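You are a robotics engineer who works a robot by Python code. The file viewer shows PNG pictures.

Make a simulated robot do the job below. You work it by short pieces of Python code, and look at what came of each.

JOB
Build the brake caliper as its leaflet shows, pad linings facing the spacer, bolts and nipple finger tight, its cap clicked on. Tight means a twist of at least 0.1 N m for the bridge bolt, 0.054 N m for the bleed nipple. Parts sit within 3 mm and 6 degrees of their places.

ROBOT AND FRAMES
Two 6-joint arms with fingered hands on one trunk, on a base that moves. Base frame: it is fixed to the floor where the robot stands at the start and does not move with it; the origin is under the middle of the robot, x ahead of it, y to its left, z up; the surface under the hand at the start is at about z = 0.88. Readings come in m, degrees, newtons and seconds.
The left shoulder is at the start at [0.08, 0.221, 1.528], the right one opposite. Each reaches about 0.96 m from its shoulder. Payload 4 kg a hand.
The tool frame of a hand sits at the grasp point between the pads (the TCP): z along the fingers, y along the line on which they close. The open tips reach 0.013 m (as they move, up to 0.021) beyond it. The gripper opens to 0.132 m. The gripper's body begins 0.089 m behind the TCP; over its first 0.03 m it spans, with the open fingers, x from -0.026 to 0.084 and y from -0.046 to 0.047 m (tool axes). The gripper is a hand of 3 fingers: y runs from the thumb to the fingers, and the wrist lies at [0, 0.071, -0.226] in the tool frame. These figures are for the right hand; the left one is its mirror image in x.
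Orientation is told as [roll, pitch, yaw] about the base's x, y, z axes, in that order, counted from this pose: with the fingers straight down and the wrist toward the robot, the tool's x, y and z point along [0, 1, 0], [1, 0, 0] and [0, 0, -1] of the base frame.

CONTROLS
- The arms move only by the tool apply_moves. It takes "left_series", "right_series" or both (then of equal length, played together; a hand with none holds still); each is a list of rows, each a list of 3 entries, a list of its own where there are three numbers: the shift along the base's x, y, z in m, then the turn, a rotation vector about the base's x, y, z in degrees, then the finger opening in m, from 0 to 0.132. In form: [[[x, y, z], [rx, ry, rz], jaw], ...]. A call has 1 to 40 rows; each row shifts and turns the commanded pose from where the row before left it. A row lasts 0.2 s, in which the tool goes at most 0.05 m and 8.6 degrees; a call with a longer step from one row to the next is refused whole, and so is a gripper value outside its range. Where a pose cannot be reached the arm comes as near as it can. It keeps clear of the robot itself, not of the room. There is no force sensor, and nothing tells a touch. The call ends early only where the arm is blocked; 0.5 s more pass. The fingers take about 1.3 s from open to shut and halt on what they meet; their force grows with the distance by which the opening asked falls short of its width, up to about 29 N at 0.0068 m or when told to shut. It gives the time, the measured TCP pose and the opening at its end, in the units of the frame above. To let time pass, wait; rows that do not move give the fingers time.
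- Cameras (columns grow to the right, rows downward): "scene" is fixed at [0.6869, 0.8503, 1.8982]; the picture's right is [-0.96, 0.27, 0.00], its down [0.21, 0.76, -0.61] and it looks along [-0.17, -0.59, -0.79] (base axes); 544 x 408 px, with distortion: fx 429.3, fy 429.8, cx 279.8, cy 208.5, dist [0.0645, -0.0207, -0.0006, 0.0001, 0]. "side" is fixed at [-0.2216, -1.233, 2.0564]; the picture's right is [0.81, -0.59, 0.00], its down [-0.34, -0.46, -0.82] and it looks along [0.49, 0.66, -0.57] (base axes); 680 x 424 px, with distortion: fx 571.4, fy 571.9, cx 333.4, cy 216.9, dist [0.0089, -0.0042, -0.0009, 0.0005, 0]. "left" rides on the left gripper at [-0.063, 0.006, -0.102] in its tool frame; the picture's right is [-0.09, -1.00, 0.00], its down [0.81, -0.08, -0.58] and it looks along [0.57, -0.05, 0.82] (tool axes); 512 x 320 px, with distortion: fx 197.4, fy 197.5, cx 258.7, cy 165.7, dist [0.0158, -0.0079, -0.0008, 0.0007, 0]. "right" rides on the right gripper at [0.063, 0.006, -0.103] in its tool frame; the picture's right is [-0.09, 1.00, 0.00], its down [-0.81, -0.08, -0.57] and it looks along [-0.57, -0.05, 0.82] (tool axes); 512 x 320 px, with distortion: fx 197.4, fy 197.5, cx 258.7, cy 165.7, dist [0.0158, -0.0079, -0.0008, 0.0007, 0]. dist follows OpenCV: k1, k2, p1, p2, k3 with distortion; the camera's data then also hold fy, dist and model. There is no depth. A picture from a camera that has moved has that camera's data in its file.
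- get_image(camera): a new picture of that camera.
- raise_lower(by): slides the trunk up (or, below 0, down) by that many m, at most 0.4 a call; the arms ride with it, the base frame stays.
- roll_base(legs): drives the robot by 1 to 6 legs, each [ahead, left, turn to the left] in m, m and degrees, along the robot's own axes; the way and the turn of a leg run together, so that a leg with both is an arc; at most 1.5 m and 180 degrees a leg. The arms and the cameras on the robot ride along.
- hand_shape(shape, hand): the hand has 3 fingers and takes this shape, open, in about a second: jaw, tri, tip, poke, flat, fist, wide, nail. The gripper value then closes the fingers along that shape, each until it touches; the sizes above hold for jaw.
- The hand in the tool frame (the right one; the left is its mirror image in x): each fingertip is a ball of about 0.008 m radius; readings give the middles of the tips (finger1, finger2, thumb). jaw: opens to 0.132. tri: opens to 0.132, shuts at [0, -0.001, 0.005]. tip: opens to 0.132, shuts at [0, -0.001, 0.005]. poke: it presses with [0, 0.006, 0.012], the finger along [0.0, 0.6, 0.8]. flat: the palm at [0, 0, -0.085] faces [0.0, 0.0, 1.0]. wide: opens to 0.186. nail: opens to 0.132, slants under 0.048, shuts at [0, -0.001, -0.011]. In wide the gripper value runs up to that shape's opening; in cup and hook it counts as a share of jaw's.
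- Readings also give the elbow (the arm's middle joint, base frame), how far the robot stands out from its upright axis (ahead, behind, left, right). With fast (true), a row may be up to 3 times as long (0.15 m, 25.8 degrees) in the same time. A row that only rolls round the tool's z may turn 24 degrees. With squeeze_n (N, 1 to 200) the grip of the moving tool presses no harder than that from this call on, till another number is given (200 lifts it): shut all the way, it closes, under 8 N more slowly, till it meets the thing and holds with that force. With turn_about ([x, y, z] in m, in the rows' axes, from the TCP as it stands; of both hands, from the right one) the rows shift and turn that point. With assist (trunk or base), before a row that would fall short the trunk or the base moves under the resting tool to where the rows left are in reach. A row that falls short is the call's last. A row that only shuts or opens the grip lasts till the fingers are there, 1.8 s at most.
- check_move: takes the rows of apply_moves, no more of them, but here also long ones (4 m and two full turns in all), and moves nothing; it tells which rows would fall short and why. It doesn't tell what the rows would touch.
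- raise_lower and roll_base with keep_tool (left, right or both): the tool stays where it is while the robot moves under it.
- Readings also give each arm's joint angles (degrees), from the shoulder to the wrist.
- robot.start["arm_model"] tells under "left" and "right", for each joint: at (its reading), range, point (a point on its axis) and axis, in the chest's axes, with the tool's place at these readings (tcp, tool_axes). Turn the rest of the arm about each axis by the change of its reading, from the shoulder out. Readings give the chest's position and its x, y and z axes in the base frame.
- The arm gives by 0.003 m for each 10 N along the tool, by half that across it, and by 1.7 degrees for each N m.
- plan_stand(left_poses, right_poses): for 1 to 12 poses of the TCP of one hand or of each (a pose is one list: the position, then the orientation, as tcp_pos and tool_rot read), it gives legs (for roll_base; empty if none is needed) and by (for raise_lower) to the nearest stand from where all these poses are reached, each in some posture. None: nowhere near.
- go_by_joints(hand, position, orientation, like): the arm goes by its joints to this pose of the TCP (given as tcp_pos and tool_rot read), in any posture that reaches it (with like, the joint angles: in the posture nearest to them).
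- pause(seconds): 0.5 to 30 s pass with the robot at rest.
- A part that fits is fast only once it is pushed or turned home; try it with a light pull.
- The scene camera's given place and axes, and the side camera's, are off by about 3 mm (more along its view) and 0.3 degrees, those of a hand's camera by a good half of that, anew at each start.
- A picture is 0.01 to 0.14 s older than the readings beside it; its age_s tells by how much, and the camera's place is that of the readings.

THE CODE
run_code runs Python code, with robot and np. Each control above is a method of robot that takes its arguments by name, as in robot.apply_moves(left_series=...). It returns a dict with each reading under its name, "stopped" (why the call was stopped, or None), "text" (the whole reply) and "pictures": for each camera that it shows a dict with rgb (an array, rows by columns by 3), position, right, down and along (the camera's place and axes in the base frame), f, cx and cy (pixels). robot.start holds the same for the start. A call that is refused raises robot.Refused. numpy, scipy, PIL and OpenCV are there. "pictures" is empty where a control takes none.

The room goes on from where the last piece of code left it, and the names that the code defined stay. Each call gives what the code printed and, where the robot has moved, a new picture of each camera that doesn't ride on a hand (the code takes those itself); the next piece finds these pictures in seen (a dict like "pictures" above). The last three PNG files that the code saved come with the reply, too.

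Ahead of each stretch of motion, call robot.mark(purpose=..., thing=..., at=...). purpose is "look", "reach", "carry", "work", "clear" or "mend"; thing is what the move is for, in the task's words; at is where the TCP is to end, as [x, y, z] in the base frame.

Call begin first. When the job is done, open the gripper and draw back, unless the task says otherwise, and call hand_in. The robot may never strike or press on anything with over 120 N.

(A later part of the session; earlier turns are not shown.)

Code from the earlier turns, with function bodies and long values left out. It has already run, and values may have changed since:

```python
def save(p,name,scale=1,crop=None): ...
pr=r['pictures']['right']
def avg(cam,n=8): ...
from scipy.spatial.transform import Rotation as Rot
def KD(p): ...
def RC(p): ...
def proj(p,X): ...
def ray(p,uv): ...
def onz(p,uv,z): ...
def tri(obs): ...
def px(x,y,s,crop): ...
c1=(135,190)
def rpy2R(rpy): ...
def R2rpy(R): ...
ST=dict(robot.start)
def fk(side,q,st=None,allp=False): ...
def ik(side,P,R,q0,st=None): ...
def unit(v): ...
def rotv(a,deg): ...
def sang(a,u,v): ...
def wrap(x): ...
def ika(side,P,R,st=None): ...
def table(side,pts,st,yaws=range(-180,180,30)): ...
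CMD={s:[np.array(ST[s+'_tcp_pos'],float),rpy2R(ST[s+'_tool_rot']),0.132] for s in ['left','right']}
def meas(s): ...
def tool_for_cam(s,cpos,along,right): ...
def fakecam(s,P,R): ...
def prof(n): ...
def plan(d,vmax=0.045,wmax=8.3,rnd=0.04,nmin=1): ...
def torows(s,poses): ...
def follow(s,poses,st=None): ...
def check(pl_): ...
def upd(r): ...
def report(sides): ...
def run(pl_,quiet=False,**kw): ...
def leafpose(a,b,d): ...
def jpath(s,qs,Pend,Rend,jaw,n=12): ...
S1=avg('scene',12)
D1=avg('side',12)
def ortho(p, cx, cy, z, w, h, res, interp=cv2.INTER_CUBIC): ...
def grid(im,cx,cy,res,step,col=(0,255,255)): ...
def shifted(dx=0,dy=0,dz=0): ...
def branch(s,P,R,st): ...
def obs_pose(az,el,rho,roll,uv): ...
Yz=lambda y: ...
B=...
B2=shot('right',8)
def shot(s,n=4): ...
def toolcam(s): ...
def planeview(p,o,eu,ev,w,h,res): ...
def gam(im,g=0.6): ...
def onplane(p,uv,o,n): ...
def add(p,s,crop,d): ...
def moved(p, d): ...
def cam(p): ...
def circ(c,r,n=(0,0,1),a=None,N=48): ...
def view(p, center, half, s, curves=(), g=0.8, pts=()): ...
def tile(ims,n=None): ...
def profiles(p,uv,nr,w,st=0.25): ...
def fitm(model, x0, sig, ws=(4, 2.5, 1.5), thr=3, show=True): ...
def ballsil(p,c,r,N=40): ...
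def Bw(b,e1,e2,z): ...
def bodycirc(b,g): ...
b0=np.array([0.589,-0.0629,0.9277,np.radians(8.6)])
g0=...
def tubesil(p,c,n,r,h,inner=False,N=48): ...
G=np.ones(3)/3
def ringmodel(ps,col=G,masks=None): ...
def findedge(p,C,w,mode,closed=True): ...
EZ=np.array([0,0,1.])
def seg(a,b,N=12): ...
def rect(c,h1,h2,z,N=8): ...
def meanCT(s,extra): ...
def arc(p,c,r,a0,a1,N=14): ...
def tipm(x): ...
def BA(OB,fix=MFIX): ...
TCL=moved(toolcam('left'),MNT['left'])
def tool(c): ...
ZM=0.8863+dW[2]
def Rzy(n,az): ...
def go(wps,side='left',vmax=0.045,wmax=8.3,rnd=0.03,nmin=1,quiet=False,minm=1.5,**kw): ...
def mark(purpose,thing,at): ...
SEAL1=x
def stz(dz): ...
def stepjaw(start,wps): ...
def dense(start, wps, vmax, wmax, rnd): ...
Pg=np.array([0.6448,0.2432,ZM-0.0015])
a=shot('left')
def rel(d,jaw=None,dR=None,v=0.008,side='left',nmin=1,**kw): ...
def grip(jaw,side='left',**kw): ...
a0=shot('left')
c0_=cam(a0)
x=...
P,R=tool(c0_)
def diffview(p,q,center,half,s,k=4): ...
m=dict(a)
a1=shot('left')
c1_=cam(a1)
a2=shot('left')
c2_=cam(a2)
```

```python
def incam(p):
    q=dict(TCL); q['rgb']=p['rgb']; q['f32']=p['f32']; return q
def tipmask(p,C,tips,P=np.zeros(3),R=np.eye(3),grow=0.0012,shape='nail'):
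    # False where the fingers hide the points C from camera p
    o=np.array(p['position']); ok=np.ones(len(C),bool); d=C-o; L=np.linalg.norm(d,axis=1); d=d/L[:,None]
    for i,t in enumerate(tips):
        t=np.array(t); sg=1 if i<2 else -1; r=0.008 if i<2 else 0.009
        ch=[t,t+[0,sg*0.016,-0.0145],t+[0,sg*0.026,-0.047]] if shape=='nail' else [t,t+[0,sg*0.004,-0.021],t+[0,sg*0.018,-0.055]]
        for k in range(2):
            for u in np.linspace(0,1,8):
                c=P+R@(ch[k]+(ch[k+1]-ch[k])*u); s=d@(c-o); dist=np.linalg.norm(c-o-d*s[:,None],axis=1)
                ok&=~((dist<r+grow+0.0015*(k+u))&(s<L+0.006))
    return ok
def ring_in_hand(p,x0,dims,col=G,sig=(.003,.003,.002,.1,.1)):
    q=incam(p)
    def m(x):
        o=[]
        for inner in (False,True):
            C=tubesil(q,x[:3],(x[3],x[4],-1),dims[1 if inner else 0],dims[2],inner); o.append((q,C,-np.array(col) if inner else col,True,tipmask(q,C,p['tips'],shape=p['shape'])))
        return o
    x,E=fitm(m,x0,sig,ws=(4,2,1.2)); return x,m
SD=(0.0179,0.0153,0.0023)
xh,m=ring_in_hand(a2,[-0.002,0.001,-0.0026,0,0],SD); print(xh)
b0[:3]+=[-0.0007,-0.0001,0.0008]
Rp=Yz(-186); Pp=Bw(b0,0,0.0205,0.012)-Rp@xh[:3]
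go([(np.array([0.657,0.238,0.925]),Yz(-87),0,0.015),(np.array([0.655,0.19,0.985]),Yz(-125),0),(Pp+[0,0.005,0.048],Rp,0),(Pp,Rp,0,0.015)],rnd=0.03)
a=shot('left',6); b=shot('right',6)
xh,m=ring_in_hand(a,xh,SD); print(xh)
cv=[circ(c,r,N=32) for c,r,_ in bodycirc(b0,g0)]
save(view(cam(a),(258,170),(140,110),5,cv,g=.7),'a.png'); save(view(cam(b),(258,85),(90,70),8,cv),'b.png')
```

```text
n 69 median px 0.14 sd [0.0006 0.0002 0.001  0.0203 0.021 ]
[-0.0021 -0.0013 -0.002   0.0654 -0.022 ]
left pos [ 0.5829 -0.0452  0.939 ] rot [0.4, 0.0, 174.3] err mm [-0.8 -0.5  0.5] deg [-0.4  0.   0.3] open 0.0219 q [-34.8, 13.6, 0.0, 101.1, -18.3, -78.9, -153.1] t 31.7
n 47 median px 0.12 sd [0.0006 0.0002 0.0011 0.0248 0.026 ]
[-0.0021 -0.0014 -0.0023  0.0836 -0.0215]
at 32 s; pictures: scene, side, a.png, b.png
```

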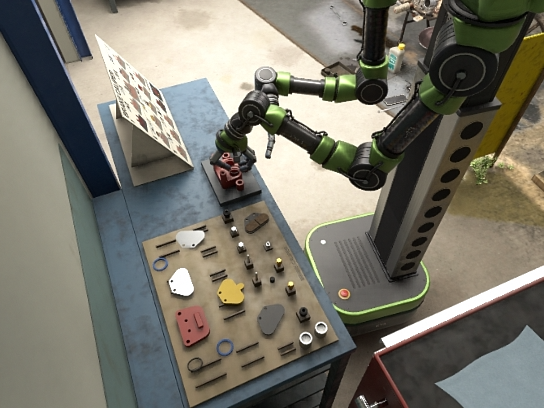

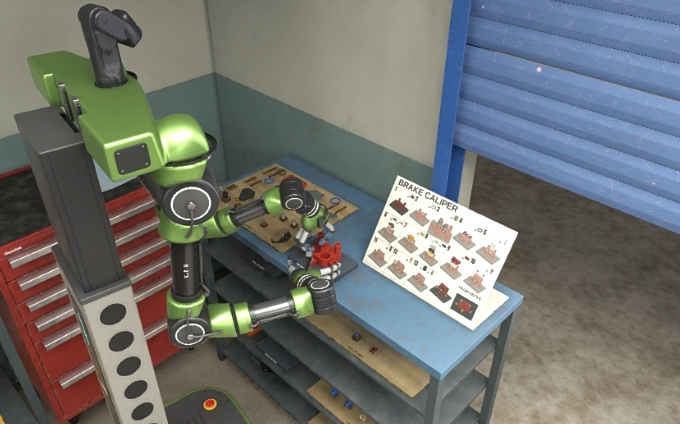

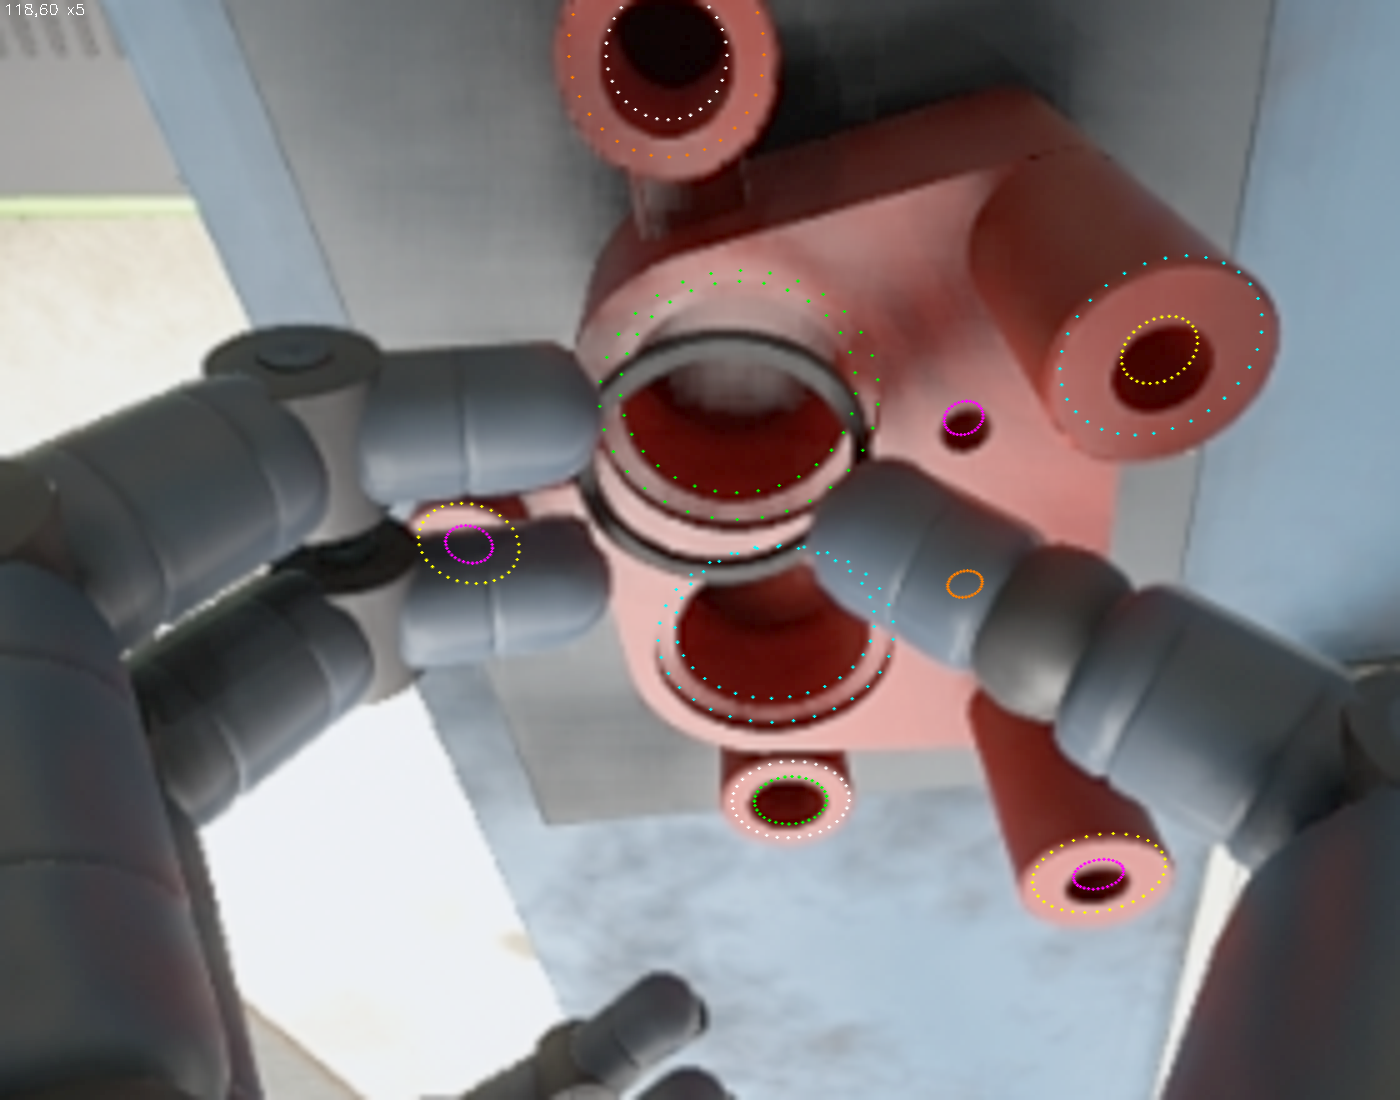

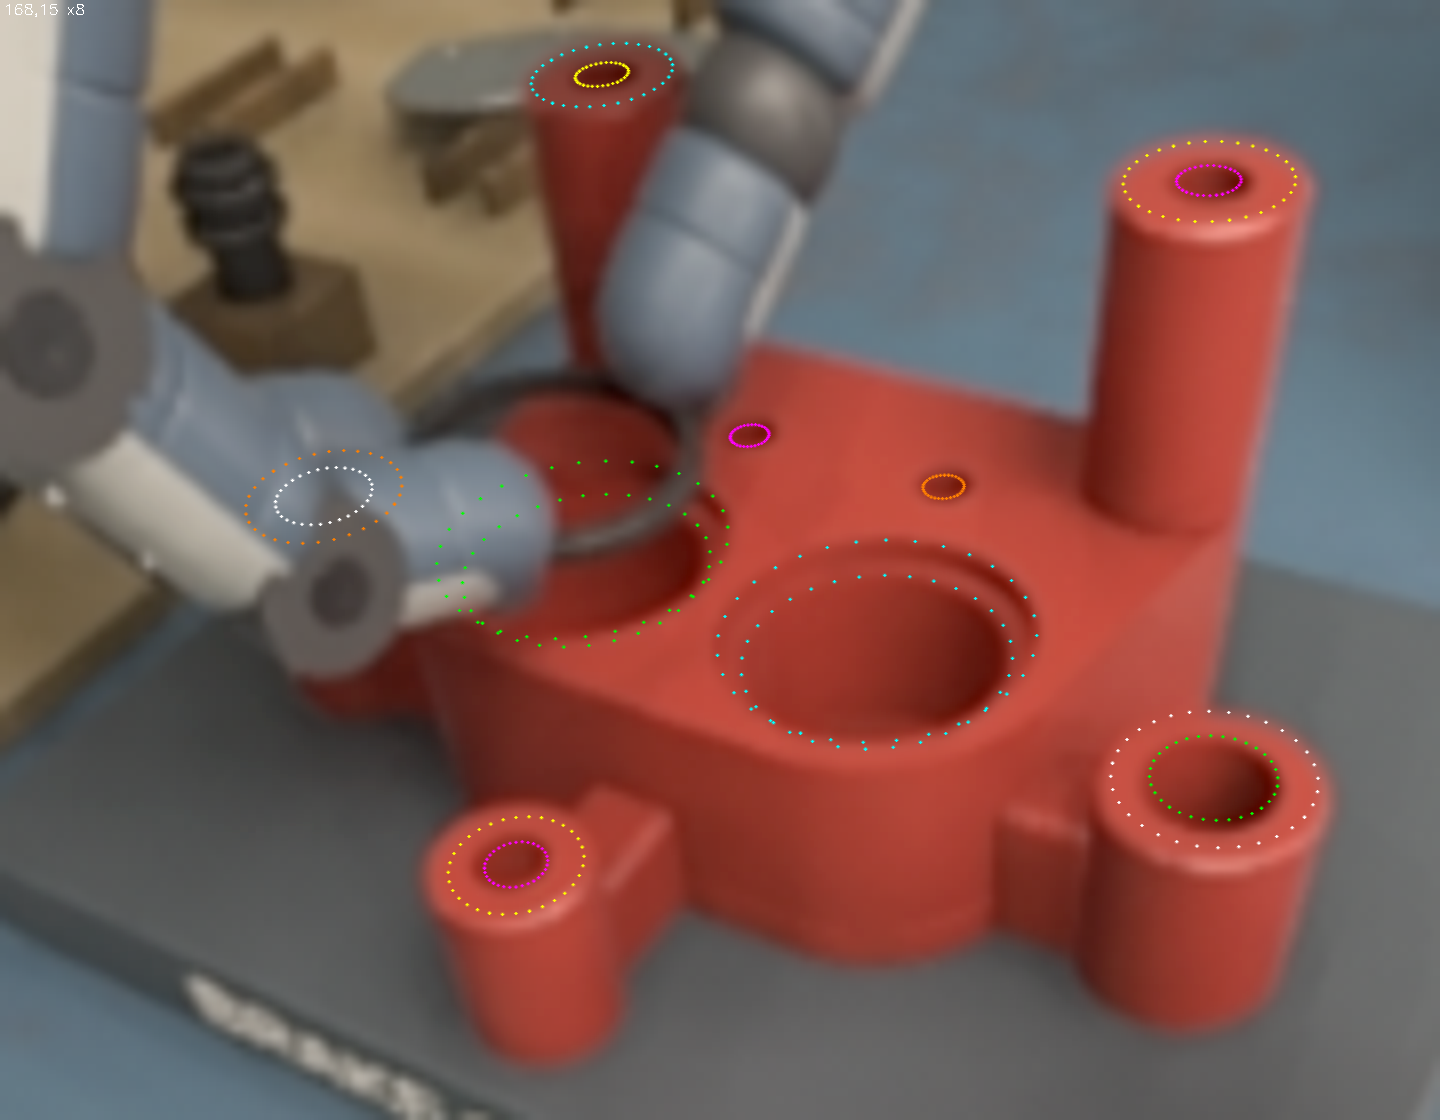

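```python
GN=['bore_y','cb_r','post_x','post_y','post_z','post_r','posth_r','pin_x','pin_y','pinh_r','ear_x','ear_y','ear_z','ear_r','earh_r','nb_x','nb_z','nb_r','nbh_r','cb_z','bore_r']
g0=np.array([0.0205,0.0182,0.0388,0.038,0.0335,0.0095,0.0037,0.0287,0.014,0.0027,-0.002,0.062,-0.003,0.012,0.007,-0.0437,-0.0064,0.009,0.0037,-0.003,0.0154])
def hid(p,C,b,g,hand=None):
    ok=np.ones(len(C),bool); o=np.array(p['position'])
    for sg in (1,-1):   # posts
        c=Bw(b,g[2],sg*g[3],0)
        for t in np.linspace(0.02,0.5,25):
            X=C+(o-C)*t; ok&=~((np.linalg.norm((X-c)[:,:2],axis=1)<g[5]+0.001)&(X[:,2]<b[2]+g[4]+0.0003)&(C[:,2]<b[2]+g[4]-0.002))
    if hand is not None: ok&=tipmask(p,C,hand['tips'],hand['P'],hand['R'],shape=hand['shape'],grow=0.002)
    if hand is not None and 'extra' in hand: ok&=hand['extra'](p,C)
    return ok
def bodyfeat(p,b,g,use):
    o=[]
    for i,(c,r,nm) in enumerate(bodycirc(b,g)):
        key=nm+('1' if i<7 else '2' if i<14 else '')
        if nm in('post','ear','nb') or not(nm in use or key in use): continue
        C=circ(c,r,N=40 if r>0.01 else 20); mk=np.ones(len(C),bool)
        if nm in('cb','bore'): mk=((C-c)/r)[:,:2]@unit((c-p['position'])[:2])>0.25
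        o.append((C,mk,key))
    return o
ALLF=('cb','bore','posth','pinh','earh','nbh')
def handof(a): P,R=tool(cam(a)); return dict(tips=a['tips'],P=P,R=R,shape=a['shape'])
def ringocc(c,r=0.0167,w=0.003):
    def f(p,C):
        o=np.array(p['position']); t=(c[2]-C[:,2])/(o[2]-C[:,2]); X=C+(o-C)*t[:,None]
        return ~((np.abs(np.linalg.norm((X-c)[:,:2],axis=1)-r)<w)&(t>0))
    return f
H=handof(a); H['extra']=ringocc(H['P']+H['R']@xh[:3])
views=[(cam(a),H),(cam(b),H),(cam(B2),None),(cam(pr),None),(cam(B),None)]
MK=[[mk&hid(p,C,b0,g0,h) for C,mk,k in bodyfeat(p,b0,g0,ALLF)] for p,h in views]
def bm(x):
    b=x[:4]; g=x[4:25]; o=[]
    for i,(p,h) in enumerate(views):
        q=moved(p,x[25+6*i:31+6*i])
        o+=[(q,C,G,True,mk) for (C,_,k),mk in zip(bodyfeat(q,b,g,ALLF),MK[i])]
    return o
sg=np.r_[.002,.002,.002,.01,[.001]*21,list(np.r_[[.0008]*3,[.002]*3])*len(views)]
x,E=fitm(bm,np.r_[b0,g0,np.zeros(6*len(views))],sg,ws=(3.5,2,1.3,1.0),thr=2.5,show=False)
b1=x[:4]; g1_=x[4:25]; print(b1,np.degrees(b1[3])); print({k:float(round(v*1000,2)) for k,v in zip(GN,g1_)}); print(x[25:].reshape(-1,6)*1000)
M=bm(x); nf=len(M)//len(views)
ims=[]
for i,(cen,h,s) in enumerate([((268,145),(110,100),4),((258,85),(73,66),6),((258,85),(73,66),6),((225,160),(73,66),6)]):
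    ims.append(view(M[i*nf][0],cen,h,s,[m[1][m[4]] for m in M[i*nf:(i+1)*nf] if m[4].any()],g=.8))
save(tile(ims,2),'a.png')
```

```text
[ 0.5879 -0.0636  0.9296  0.1464] 8.385974321699905
{'bore_y': 20.41, 'cb_r': 18.24, 'post_x': 39.02, 'post_y': 37.88, 'post_z': 33.04, 'post_r': 9.5, 'posth_r': 4.05, 'pin_x': 28.94, 'pin_y': 13.94, 'pinh_r': 3.09, 'ear_x': -2.0, 'ear_y': 61.75, 'ear_z': -3.87, 'ear_r': 12.0, 'earh_r': 7.08, 'nb_x': -43.83, 'nb_z': -5.84, 'nb_r': 9.0, 'nbh_r': 4.0, 'cb_z': -2.95, 'bore_r': 15.07}
[[-0.0544 -1.2791  0.5063 -5.5518 -0.2875 -0.6819]
 [ 0.3233 -0.0632 -0.2042  1.9009 -0.166  -0.2101]
 [ 0.0733 -0.0557 -0.4277  0.824  -0.1274  0.4031]
 [-0.2054 -0.3076 -0.3991 -1.4433 -0.7917 -4.6176]
 [ 0.1163  0.0027  0.2601  0.2561  0.441   1.2297]]
at 32 s; pictures: a.png
```

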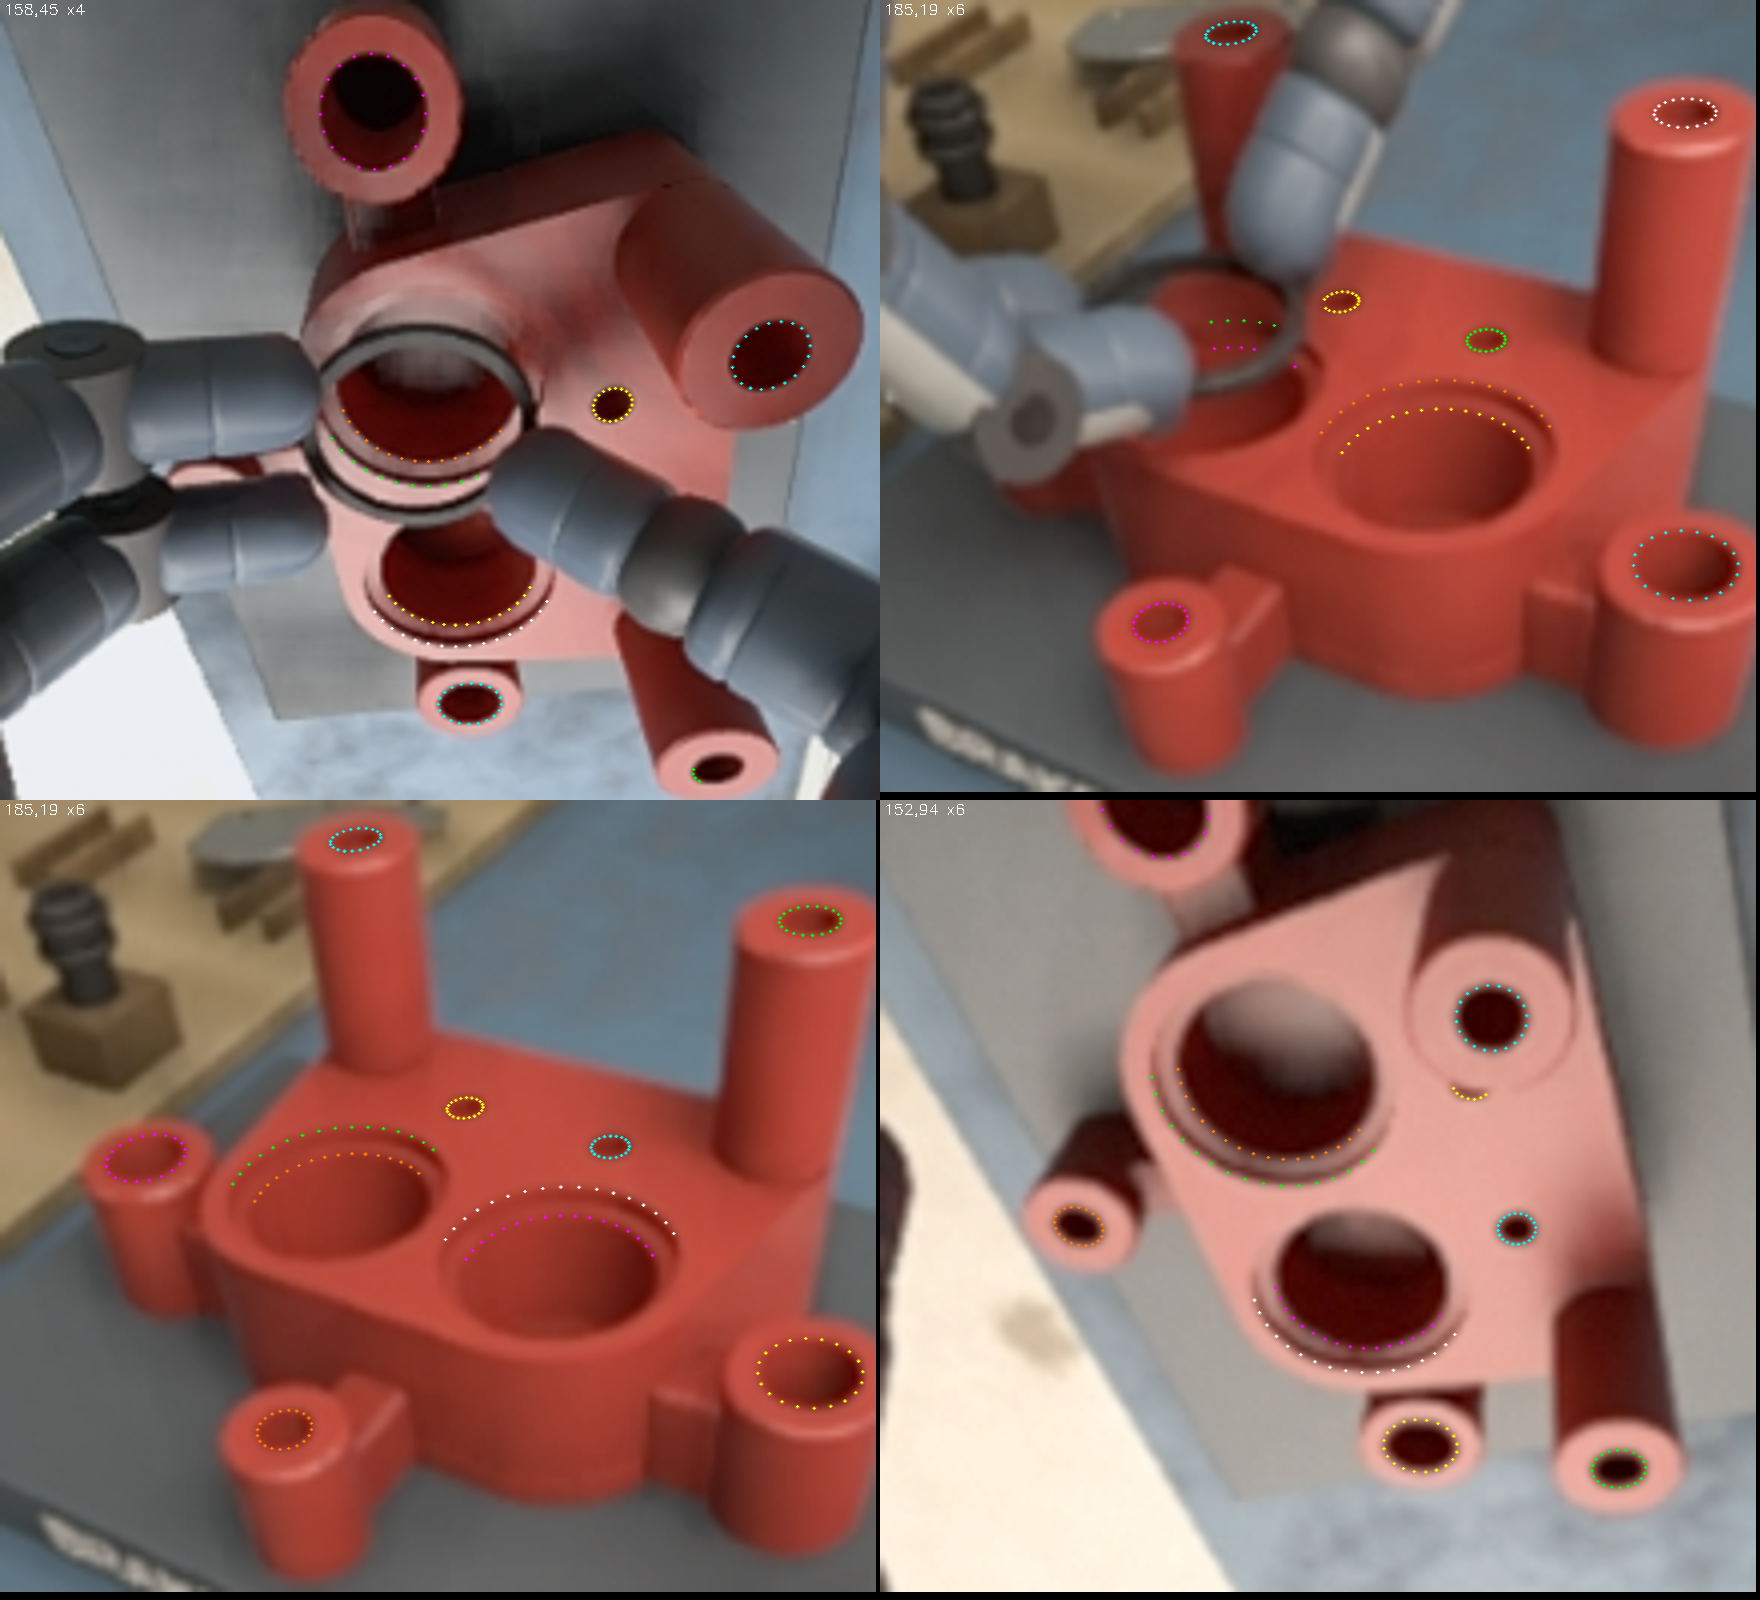

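```python
BD=b1.copy()
GB=np.array([0.0205,0.0183,0.039,0.038,0.033,0.0098,0.00405,0.029,0.014,0.0031,-0.002,0.062,-0.004,0.012,0.0071,-0.044,-0.006,0.009,0.004,-0.003,0.0151])
E1=np.array([np.cos(BD[3]),np.sin(BD[3]),0]); E2=np.array([-E1[1],E1[0],0]); RB=np.c_[E1,E2,EZ]
W=lambda e1,e2,z: Bw(BD,e1,e2,z)
toB=lambda X: (np.array(X)-BD[:3])@RB
def reg(p,use=ALLF,hand=None,start=None,ws=(4,2,1.2),show=False):
    c=cam(p) if start is None else dict(start,rgb=p['rgb'],f32=p['f32'])
    Fs=bodyfeat(c,BD,GB,use); mk=[m&hid(c,C,BD,GB,hand) for C,m,k in Fs]
    def m(x):
        q=moved(c,x); return [(q,C,G,True,k) for (C,_,_),k in zip(Fs,mk)]
    x,E=fitm(m,np.zeros(6),[.001]*3+[.003]*3,ws=ws,thr=2.5,show=show)
    q=moved(c,x); q['feat']=np.vstack([C[k] for (C,_,_),k in zip(Fs,mk)]); q['corr']=x; q['tips']=p.get('tips'); return q
def ring2(cs,x0,dims,H,cols=None,sig=(.003,.003,.003,.1,.1),extra=None):
    def m(x):
        o=[]
        for i,q in enumerate(cs):
            col=G if cols is None else np.array(cols[i])
            for inner in (False,True):
                C=tubesil(q,x[:3],(x[3],x[4],1),dims[1 if inner else 0],dims[2],inner)
                mk=tipmask(q,C,H['tips'],H['P'],H['R'],shape=H['shape']) if H else np.ones(len(C),bool)
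                o.append((q,C,-col if inner else col,True,mk))
        return o
    x,E=fitm(m,x0,sig,ws=(2.5,1.5,1.0)); return x,m
la=reg(a,hand=H,show=True); rb=reg(b,hand=H,show=True); print(la['corr']*1e3,rb['corr']*1e3)
P,R=tool(la); H=dict(tips=a['tips'],P=P,R=R,shape='nail'); nw=R@[xh[3],xh[4],-1]
x0=np.r_[P+R@xh[:3],nw[0]/nw[2],nw[1]/nw[2]]; print('from left only',toB(x0[:3])*1e3,x0[3:])
x,m=ring2([la,rb],x0,SD,H,cols=[G,(1,-0.3,-0.3)]); print('both',toB(x[:3])*1e3,x[3:],'in tool',R.T@(x[:3]-P)); M=m(x)
save(tile([view(la,x[:3],(55,45),7,[k[1][k[4]] for k in M[:2]]),view(rb,x[:3],(33,27),12,[k[1][k[4]] for k in M[2:]])]),'a.png')
```

```text
n 145 median px 0.18 sd [0.0006 0.0006 0.0003 0.0041 0.0043 0.0028]
n 156 median px 0.09 sd [0.0009 0.0007 0.0007 0.0043 0.0046 0.0024]
[-0.0214 -1.483   0.112  -6.5793 -0.8058 -0.6619] [ 0.5468  0.3994 -0.3547  3.3851 -0.9472 -0.8076]
from left only [-1.9257 20.4699 11.1329] [ 0.0155 -0.0732]
n 86 median px 0.19 sd [0.0002 0.0002 0.0002 0.0192 0.0145]
both [-1.8558 20.8569 11.7368] [ 0.0339 -0.0761] in tool [-0.0025 -0.0014 -0.003 ]
at 32 s; pictures: a.png
```

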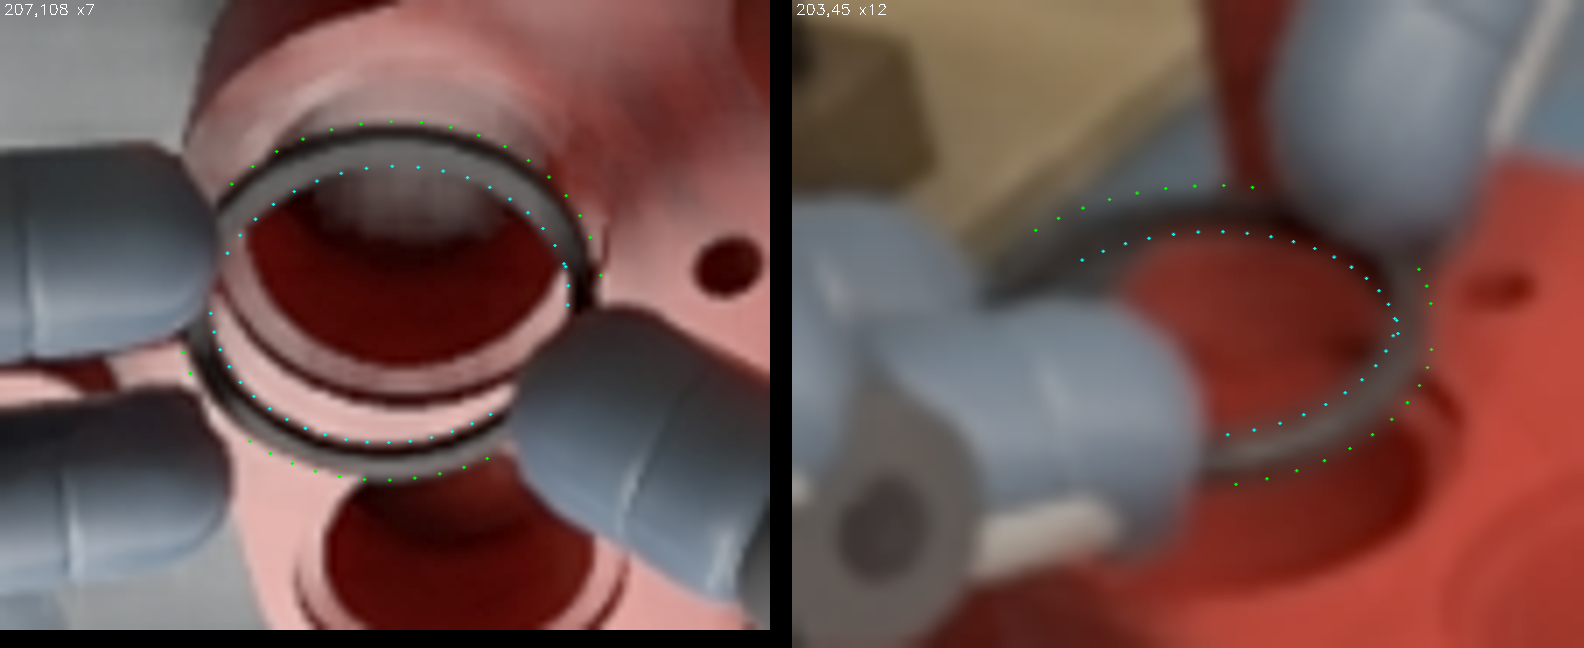

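```python
rel(RB@(np.array([0,0.0205,0.003])-toB(x[:3])),v=0.005)
def look_ring(xh,dims,cols=[G,(1,-0.3,-0.3)],use=ALLF,name='a.png'):
    a=shot('left',6); b=shot('right',6)
    H=handof(a); H['extra']=ringocc(H['P']+H['R']@xh[:3],r=(dims[0]+dims[1])/2,w=0.004)
    la=reg(a,use,hand=H); rb=reg(b,use,hand=H)
    P,R=tool(la); H=dict(tips=a['tips'],P=P,R=R,shape=a['shape']); nw=R@[xh[3],xh[4],-1]
    x0=np.r_[P+R@xh[:3],nw[0]/nw[2],nw[1]/nw[2]]; print('predicted',toB(x0[:3])*1e3,x0[3:],'tool',toB(P)*1e3)
    x,m=ring2([la,rb],x0,dims,H,cols=cols); print('both',toB(x[:3])*1e3,x[3:],'in tool',R.T@(x[:3]-P)); M=m(x)
    save(tile([view(la,x[:3],(55,45),7,[k[1][k[4]] for k in M[:2]]+[la['feat']]),view(rb,x[:3],(33,27),12,[k[1][k[4]] for k in M[2:]]+[rb['feat']])]),name)
    nt=R.T@[x[3],x[4],1]
    return x,np.r_[R.T@(x[:3]-P),-nt[0]/nt[2],-nt[1]/nt[2]],la,rb
nt=R.T@[x[3],x[4],1]; xh=np.r_[R.T@(x[:3]-P),-nt[0]/nt[2],-nt[1]/nt[2]]
x,xh2,la,rb=look_ring(xh,SD)
```

```text
left pos [ 0.5845 -0.0456  0.9302] rot [0.4, 0.0, 174.3] err mm [-1.1 -0.9  0.4] deg [-0.4  0.   0.3] open 0.0219 q [-34.7, 13.4, 0.0, 99.9, -18.3, -77.5, -152.7] t 32.4
predicted [-0.5445 20.6764  2.8205] [ 0.0356 -0.0741] tool [-2.5111 18.5356 -0.0917]
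n 92 median px 0.18 sd [0.0002 0.0002 0.0002 0.0212 0.0108]
both [-0.5691 20.3779  2.2994] [ 0.0385 -0.0755] in tool [-0.0022 -0.0014 -0.0024]
at 32 s; pictures: scene, side, a.png
```

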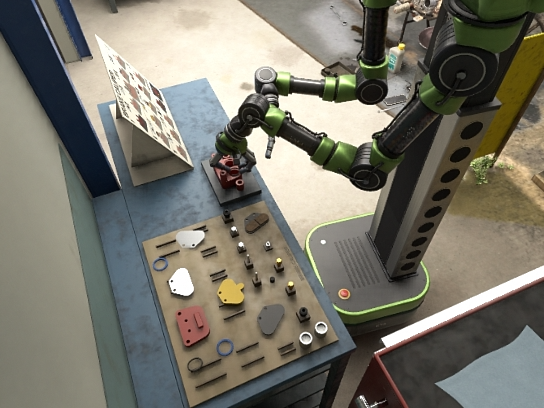

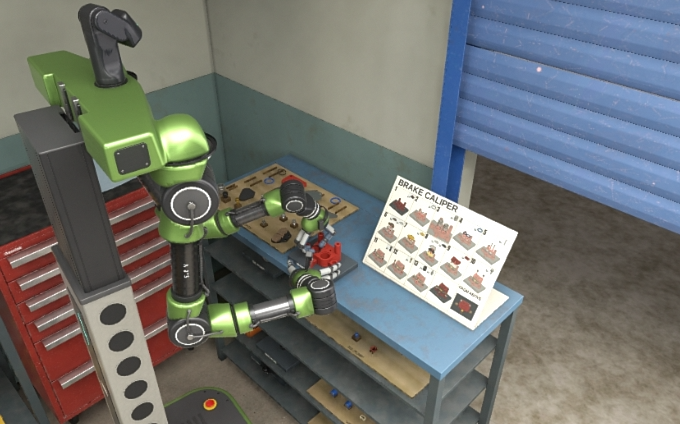

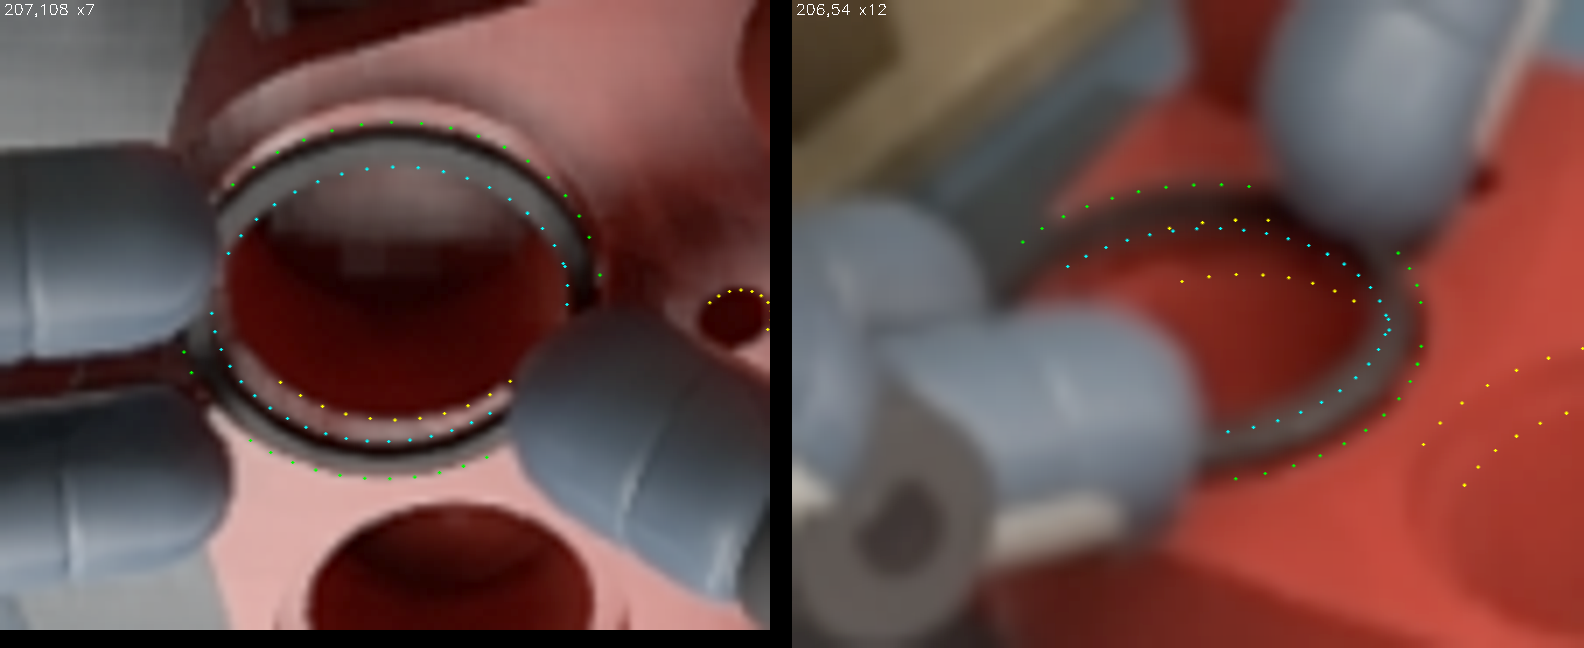

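```python
rel(RB@np.array([0.0007,0.0,-0.0014]),v=0.005)
mark('clear','piston seal',CMD['left'][0])
grip(0.031)
a=shot('left',6); b=shot('right',6)
H=handof(a); H['extra']=ringocc(W(0,0.0205,0),w=0.005)
la=reg(a,hand=H); rb=reg(b,hand=H); P,R=tool(la); H=dict(tips=a['tips'],P=P,R=R,shape='nail'); print(toB(P)*1e3)
seat=lambda q,c:[tubesil(q,c,EZ,SD[0],SD[2]),tubesil(q,c,EZ,SD[1],SD[2],True)]
c=W(0,0.0205,-0.0018)
save(tile([view(la,c,(55,45),7,seat(la,c)),view(rb,c,(33,27),12,seat(rb,c))]),'a.png')
```

```text
left pos [ 0.5856 -0.0456  0.9291] rot [0.4, 0.0, 174.3] err mm [-0.7 -1.   0.7] deg [-0.4  0.   0.3] open 0.0219 q [-34.6, 13.4, 0.0, 99.6, -18.3, -77.2, -152.7] t 32.9
opening 0.0304 [[-0.012, 0.0239, -0.0096], [0.0116, 0.0225, -0.01], [-0.0002, -0.025, -0.012]] [0.5858, -0.0456, 0.9291] t 34.0
[-1.1534 18.6027 -1.2581]
at 34 s; pictures: scene, side, a.png
```

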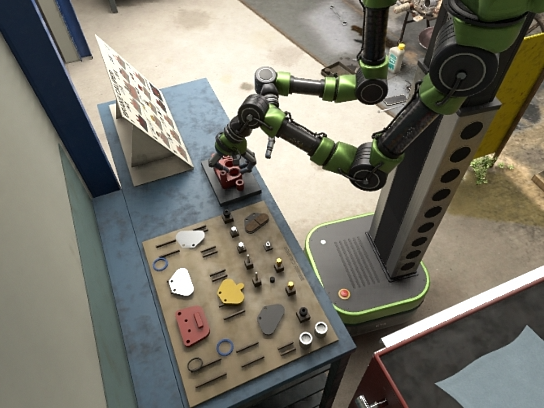

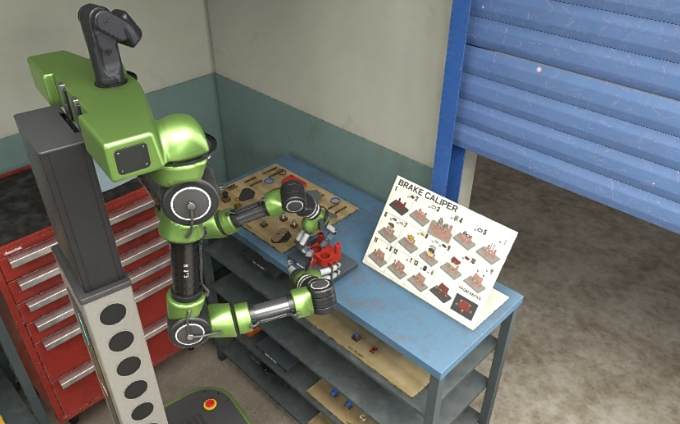

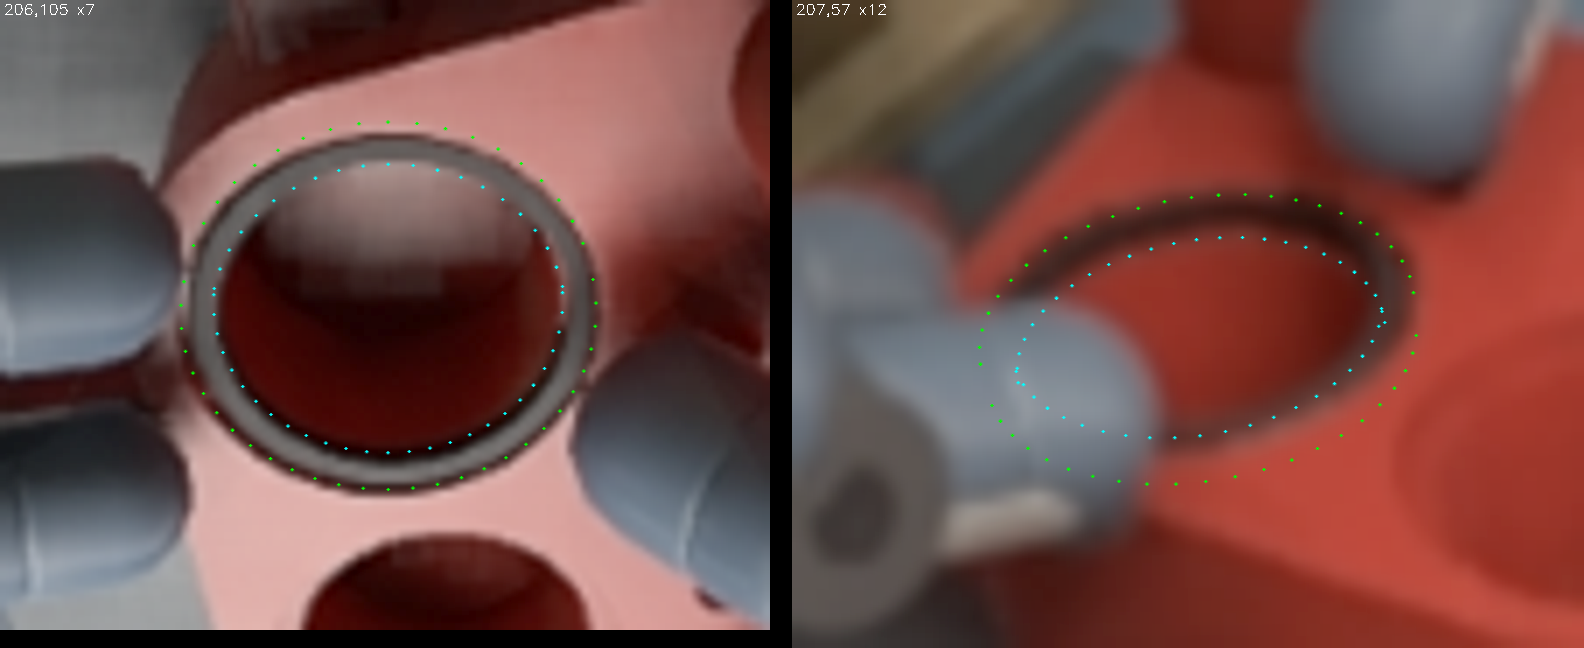

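```python
cS=cam(S1)
c2_=onz(cS,px(301,873,5,c1),ZM+0.005)[0]; print(c2_)
x,E=fitm(ringmodel([cS,cam(D1),cam(B)]),np.r_[c2_,0,-0.1,SD],[.003,.003,.002,.2,.2,.0001,.0001,.0001],ws=(2,1.5,1.2)); print(x); SEAL2=x
Ph=np.r_[x[:2]+[-0.006,-0.008],0.945]
mark('reach','piston seal',np.r_[x[:2],ZM])
P0=CMD['left'][0]
go([(P0+[0,0,0.05],Yz(-184),0.031,0.025),(np.array([0.68,0.2,0.995]),Yz(-150),0.038),(Ph+[-0.01,-0.04,0.035],Yz(-125),0.038),(Ph,Yz(-120),0.038,0.03)],rnd=0.03)
a=shot('left',6); ca=cam(a)
x,E=fitm(ringmodel([ca,cS]),x,[.003,.003,.002,.2,.2,.0001,.0001,.0001],ws=(6,3,1.5,1.2)); print(x)
save(view(ca,(256,110),(250,105),3,[m[1] for m in ringmodel([ca])(x)],g=.7),'a.png')
save(gam(grid(ortho(ca,0.77,0.48,ZM+0.004,0.2,0.16,0.00015),0.77,0.48,0.00015,0.01),.7),'b.png')
```

```text
[0.7892 0.4863 0.8924]
n 232 median px 0.22 sd [0.0003 0.0003 0.0004 0.0457 0.03   0.0002 0.0005 0.001 ]
[ 0.7893  0.4867  0.8919  0.06   -0.2691  0.0179  0.015   0.0039]
left pos [0.7816 0.4781 0.945 ] rot [0.1, 0.2, -119.8] err mm [-1.7 -0.6  0. ] deg [ 0.1 -0.2  0.2] open 0.0382 q [17.9, 44.6, 0.0, 51.9, -28.0, -67.2, -133.5] t 38.9
n 162 median px 0.18 sd [0.0004 0.0002 0.0009 0.0234 0.0281 0.0002 0.0002 0.0007]
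[ 0.7901  0.486   0.8934  0.0513 -0.3115  0.0181  0.015   0.0014]
at 39 s; pictures: scene, side, a.png, b.png
```

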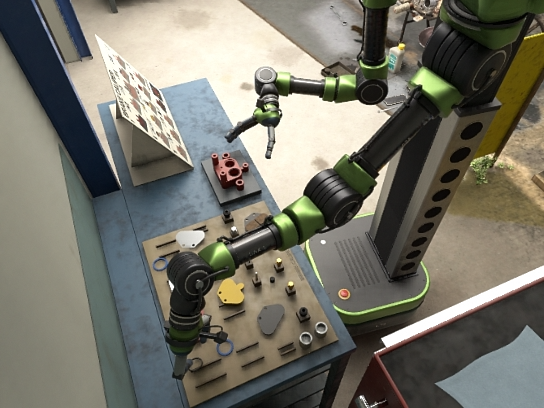

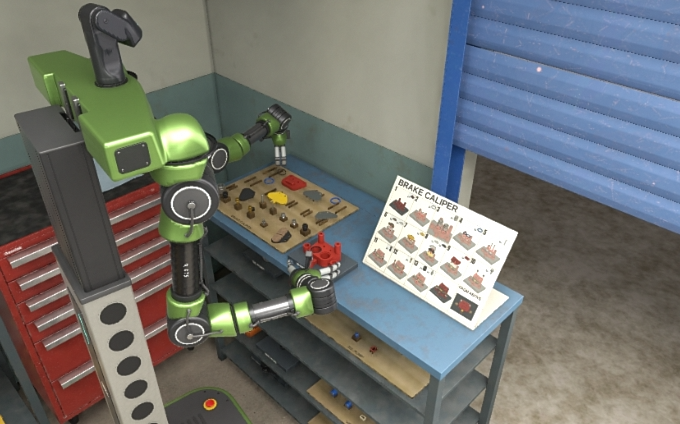

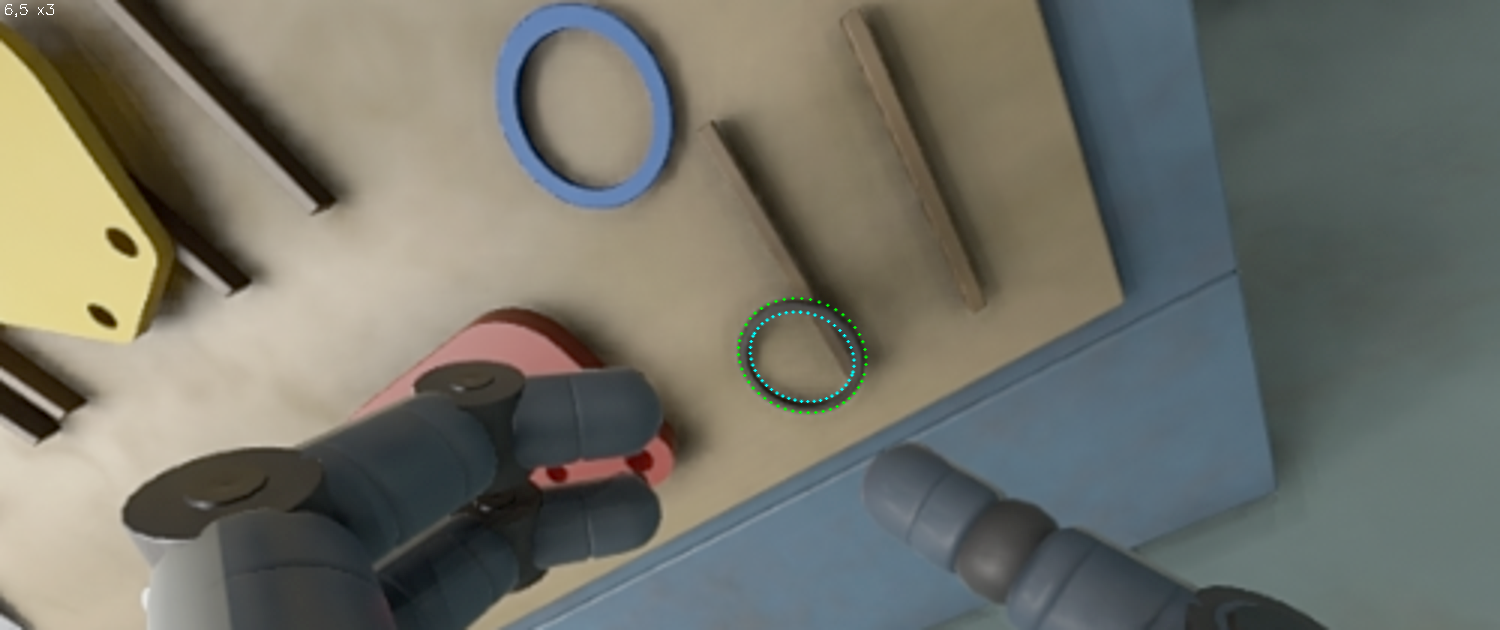

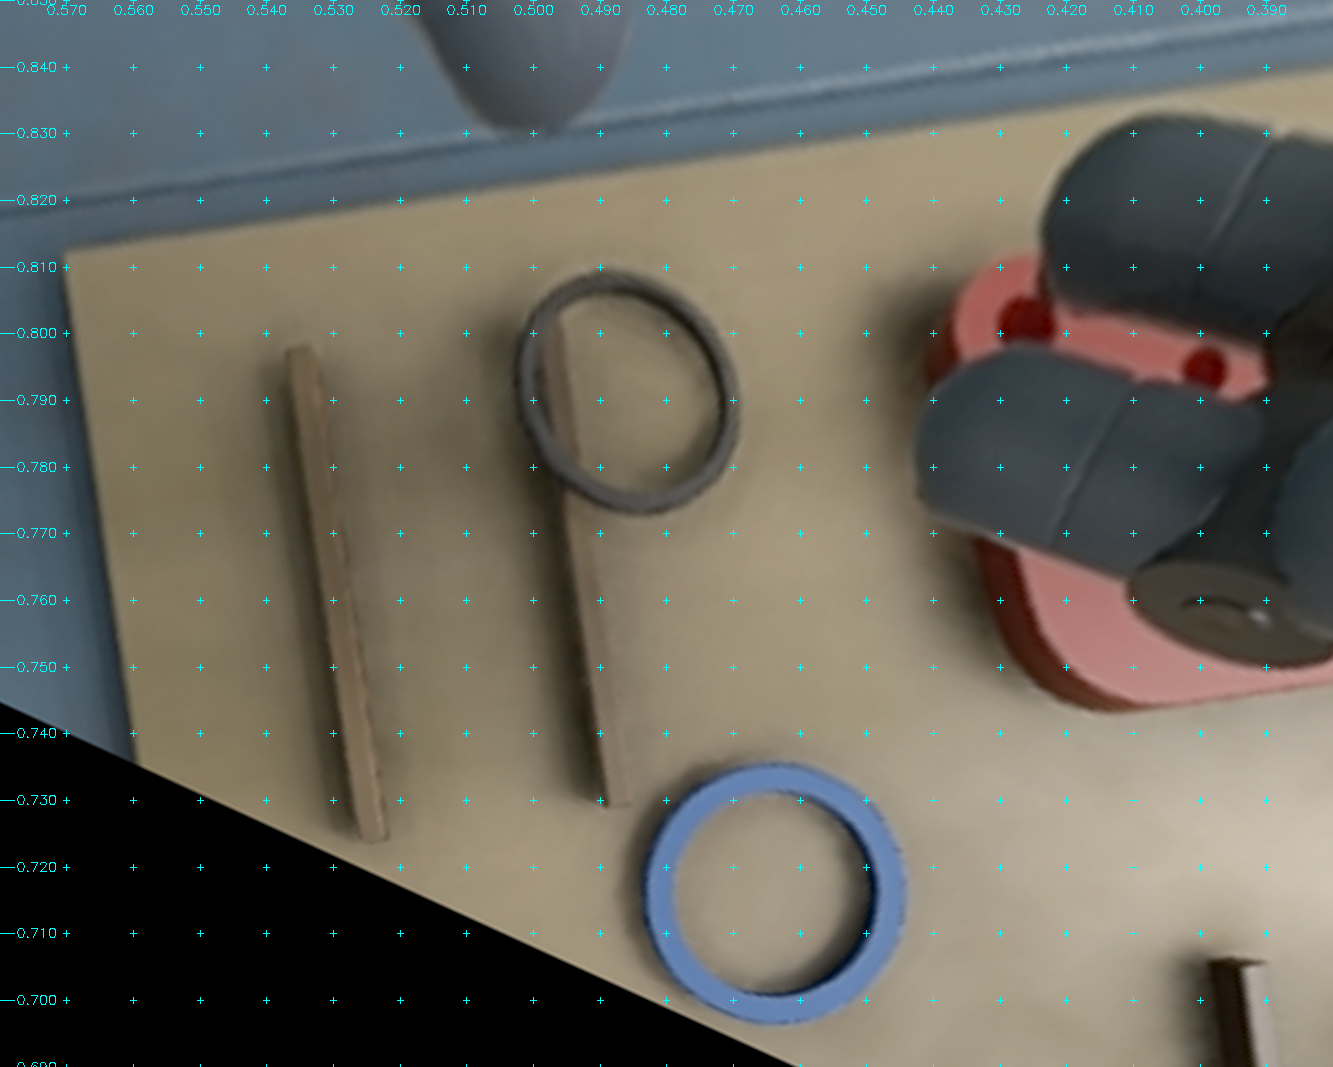

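```python
SEAL2=np.r_[x[:2],ZM+0.0064,0.046,-0.30,SD]
n=unit([0.042,-0.275,1]); Rg=Rzy(n,232)
Pg=SEAL2[:3]+Rg@np.array([0,-0.003,0.003])
mark('reach','piston seal',Pg)
go([(Pg+n*0.03,Rg,0.034,0.02),(Pg+n*0.013,Rg,0.034,0.008)],rnd=0.008)
a=shot('left',6); ca=cam(a)
def ringfit(c,x0,dims,a,col=G,sig=(.003,.003,.001,.03,.03),ws=(4,2,1.2)):
    P,R=tool(c)
    def m(x):
        o=[]
        for inner in (False,True):
            C=tubesil(c,x[:3],(x[3],x[4],1),dims[1 if inner else 0],dims[2],inner); o.append((c,C,-np.array(col) if inner else col,True,tipmask(c,C,a['tips'],P,R,shape=a['shape'])))
        return o
    x,E=fitm(m,x0[:5],sig,ws=ws); print('ring',x,'tool',P,'ring in tool',R.T@(x[:3]-P),R.T@unit([x[3],x[4],1])); return x,m
x,m=ringfit(ca,SEAL2,SD,a,sig=(.003,.003,.003,.05,.05))
x,m=ringfit(ca,SEAL2,SD,a)
save(view(ca,(258,150),(130,80),6,[k[1][k[4]] for k in m(x)],g=.7),'a.png')
```

```text
left pos [0.7919 0.4849 0.9032] rot [-11.1, 10.9, -127.7] err mm [-0.4 -0.8 -0.8] deg [-0.  -0.2  0.3] open 0.0349 q [13.6, 45.8, 0.0, 38.9, -46.7, -55.5, -127.1] t 40.4
n 69 median px 0.09 sd [0.0004 0.0002 0.0011 0.0252 0.0273]
ring [ 0.789   0.4874  0.8948  0.0626 -0.3377] tool [0.7906 0.4857 0.904 ] ring in tool [-0.0005  0.0014  0.0094] [ 0.0492  0.032  -0.9983]
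n 69 median px 0.10 sd [0.0004 0.0002 0.0011 0.0244 0.0276]
ring [ 0.7891  0.4874  0.8944  0.0572 -0.3318] tool [0.7906 0.4857 0.904 ] ring in tool [-0.0003  0.0013  0.0097] [ 0.042   0.0308 -0.9986]
at 40 s; pictures: scene, side, a.png
```

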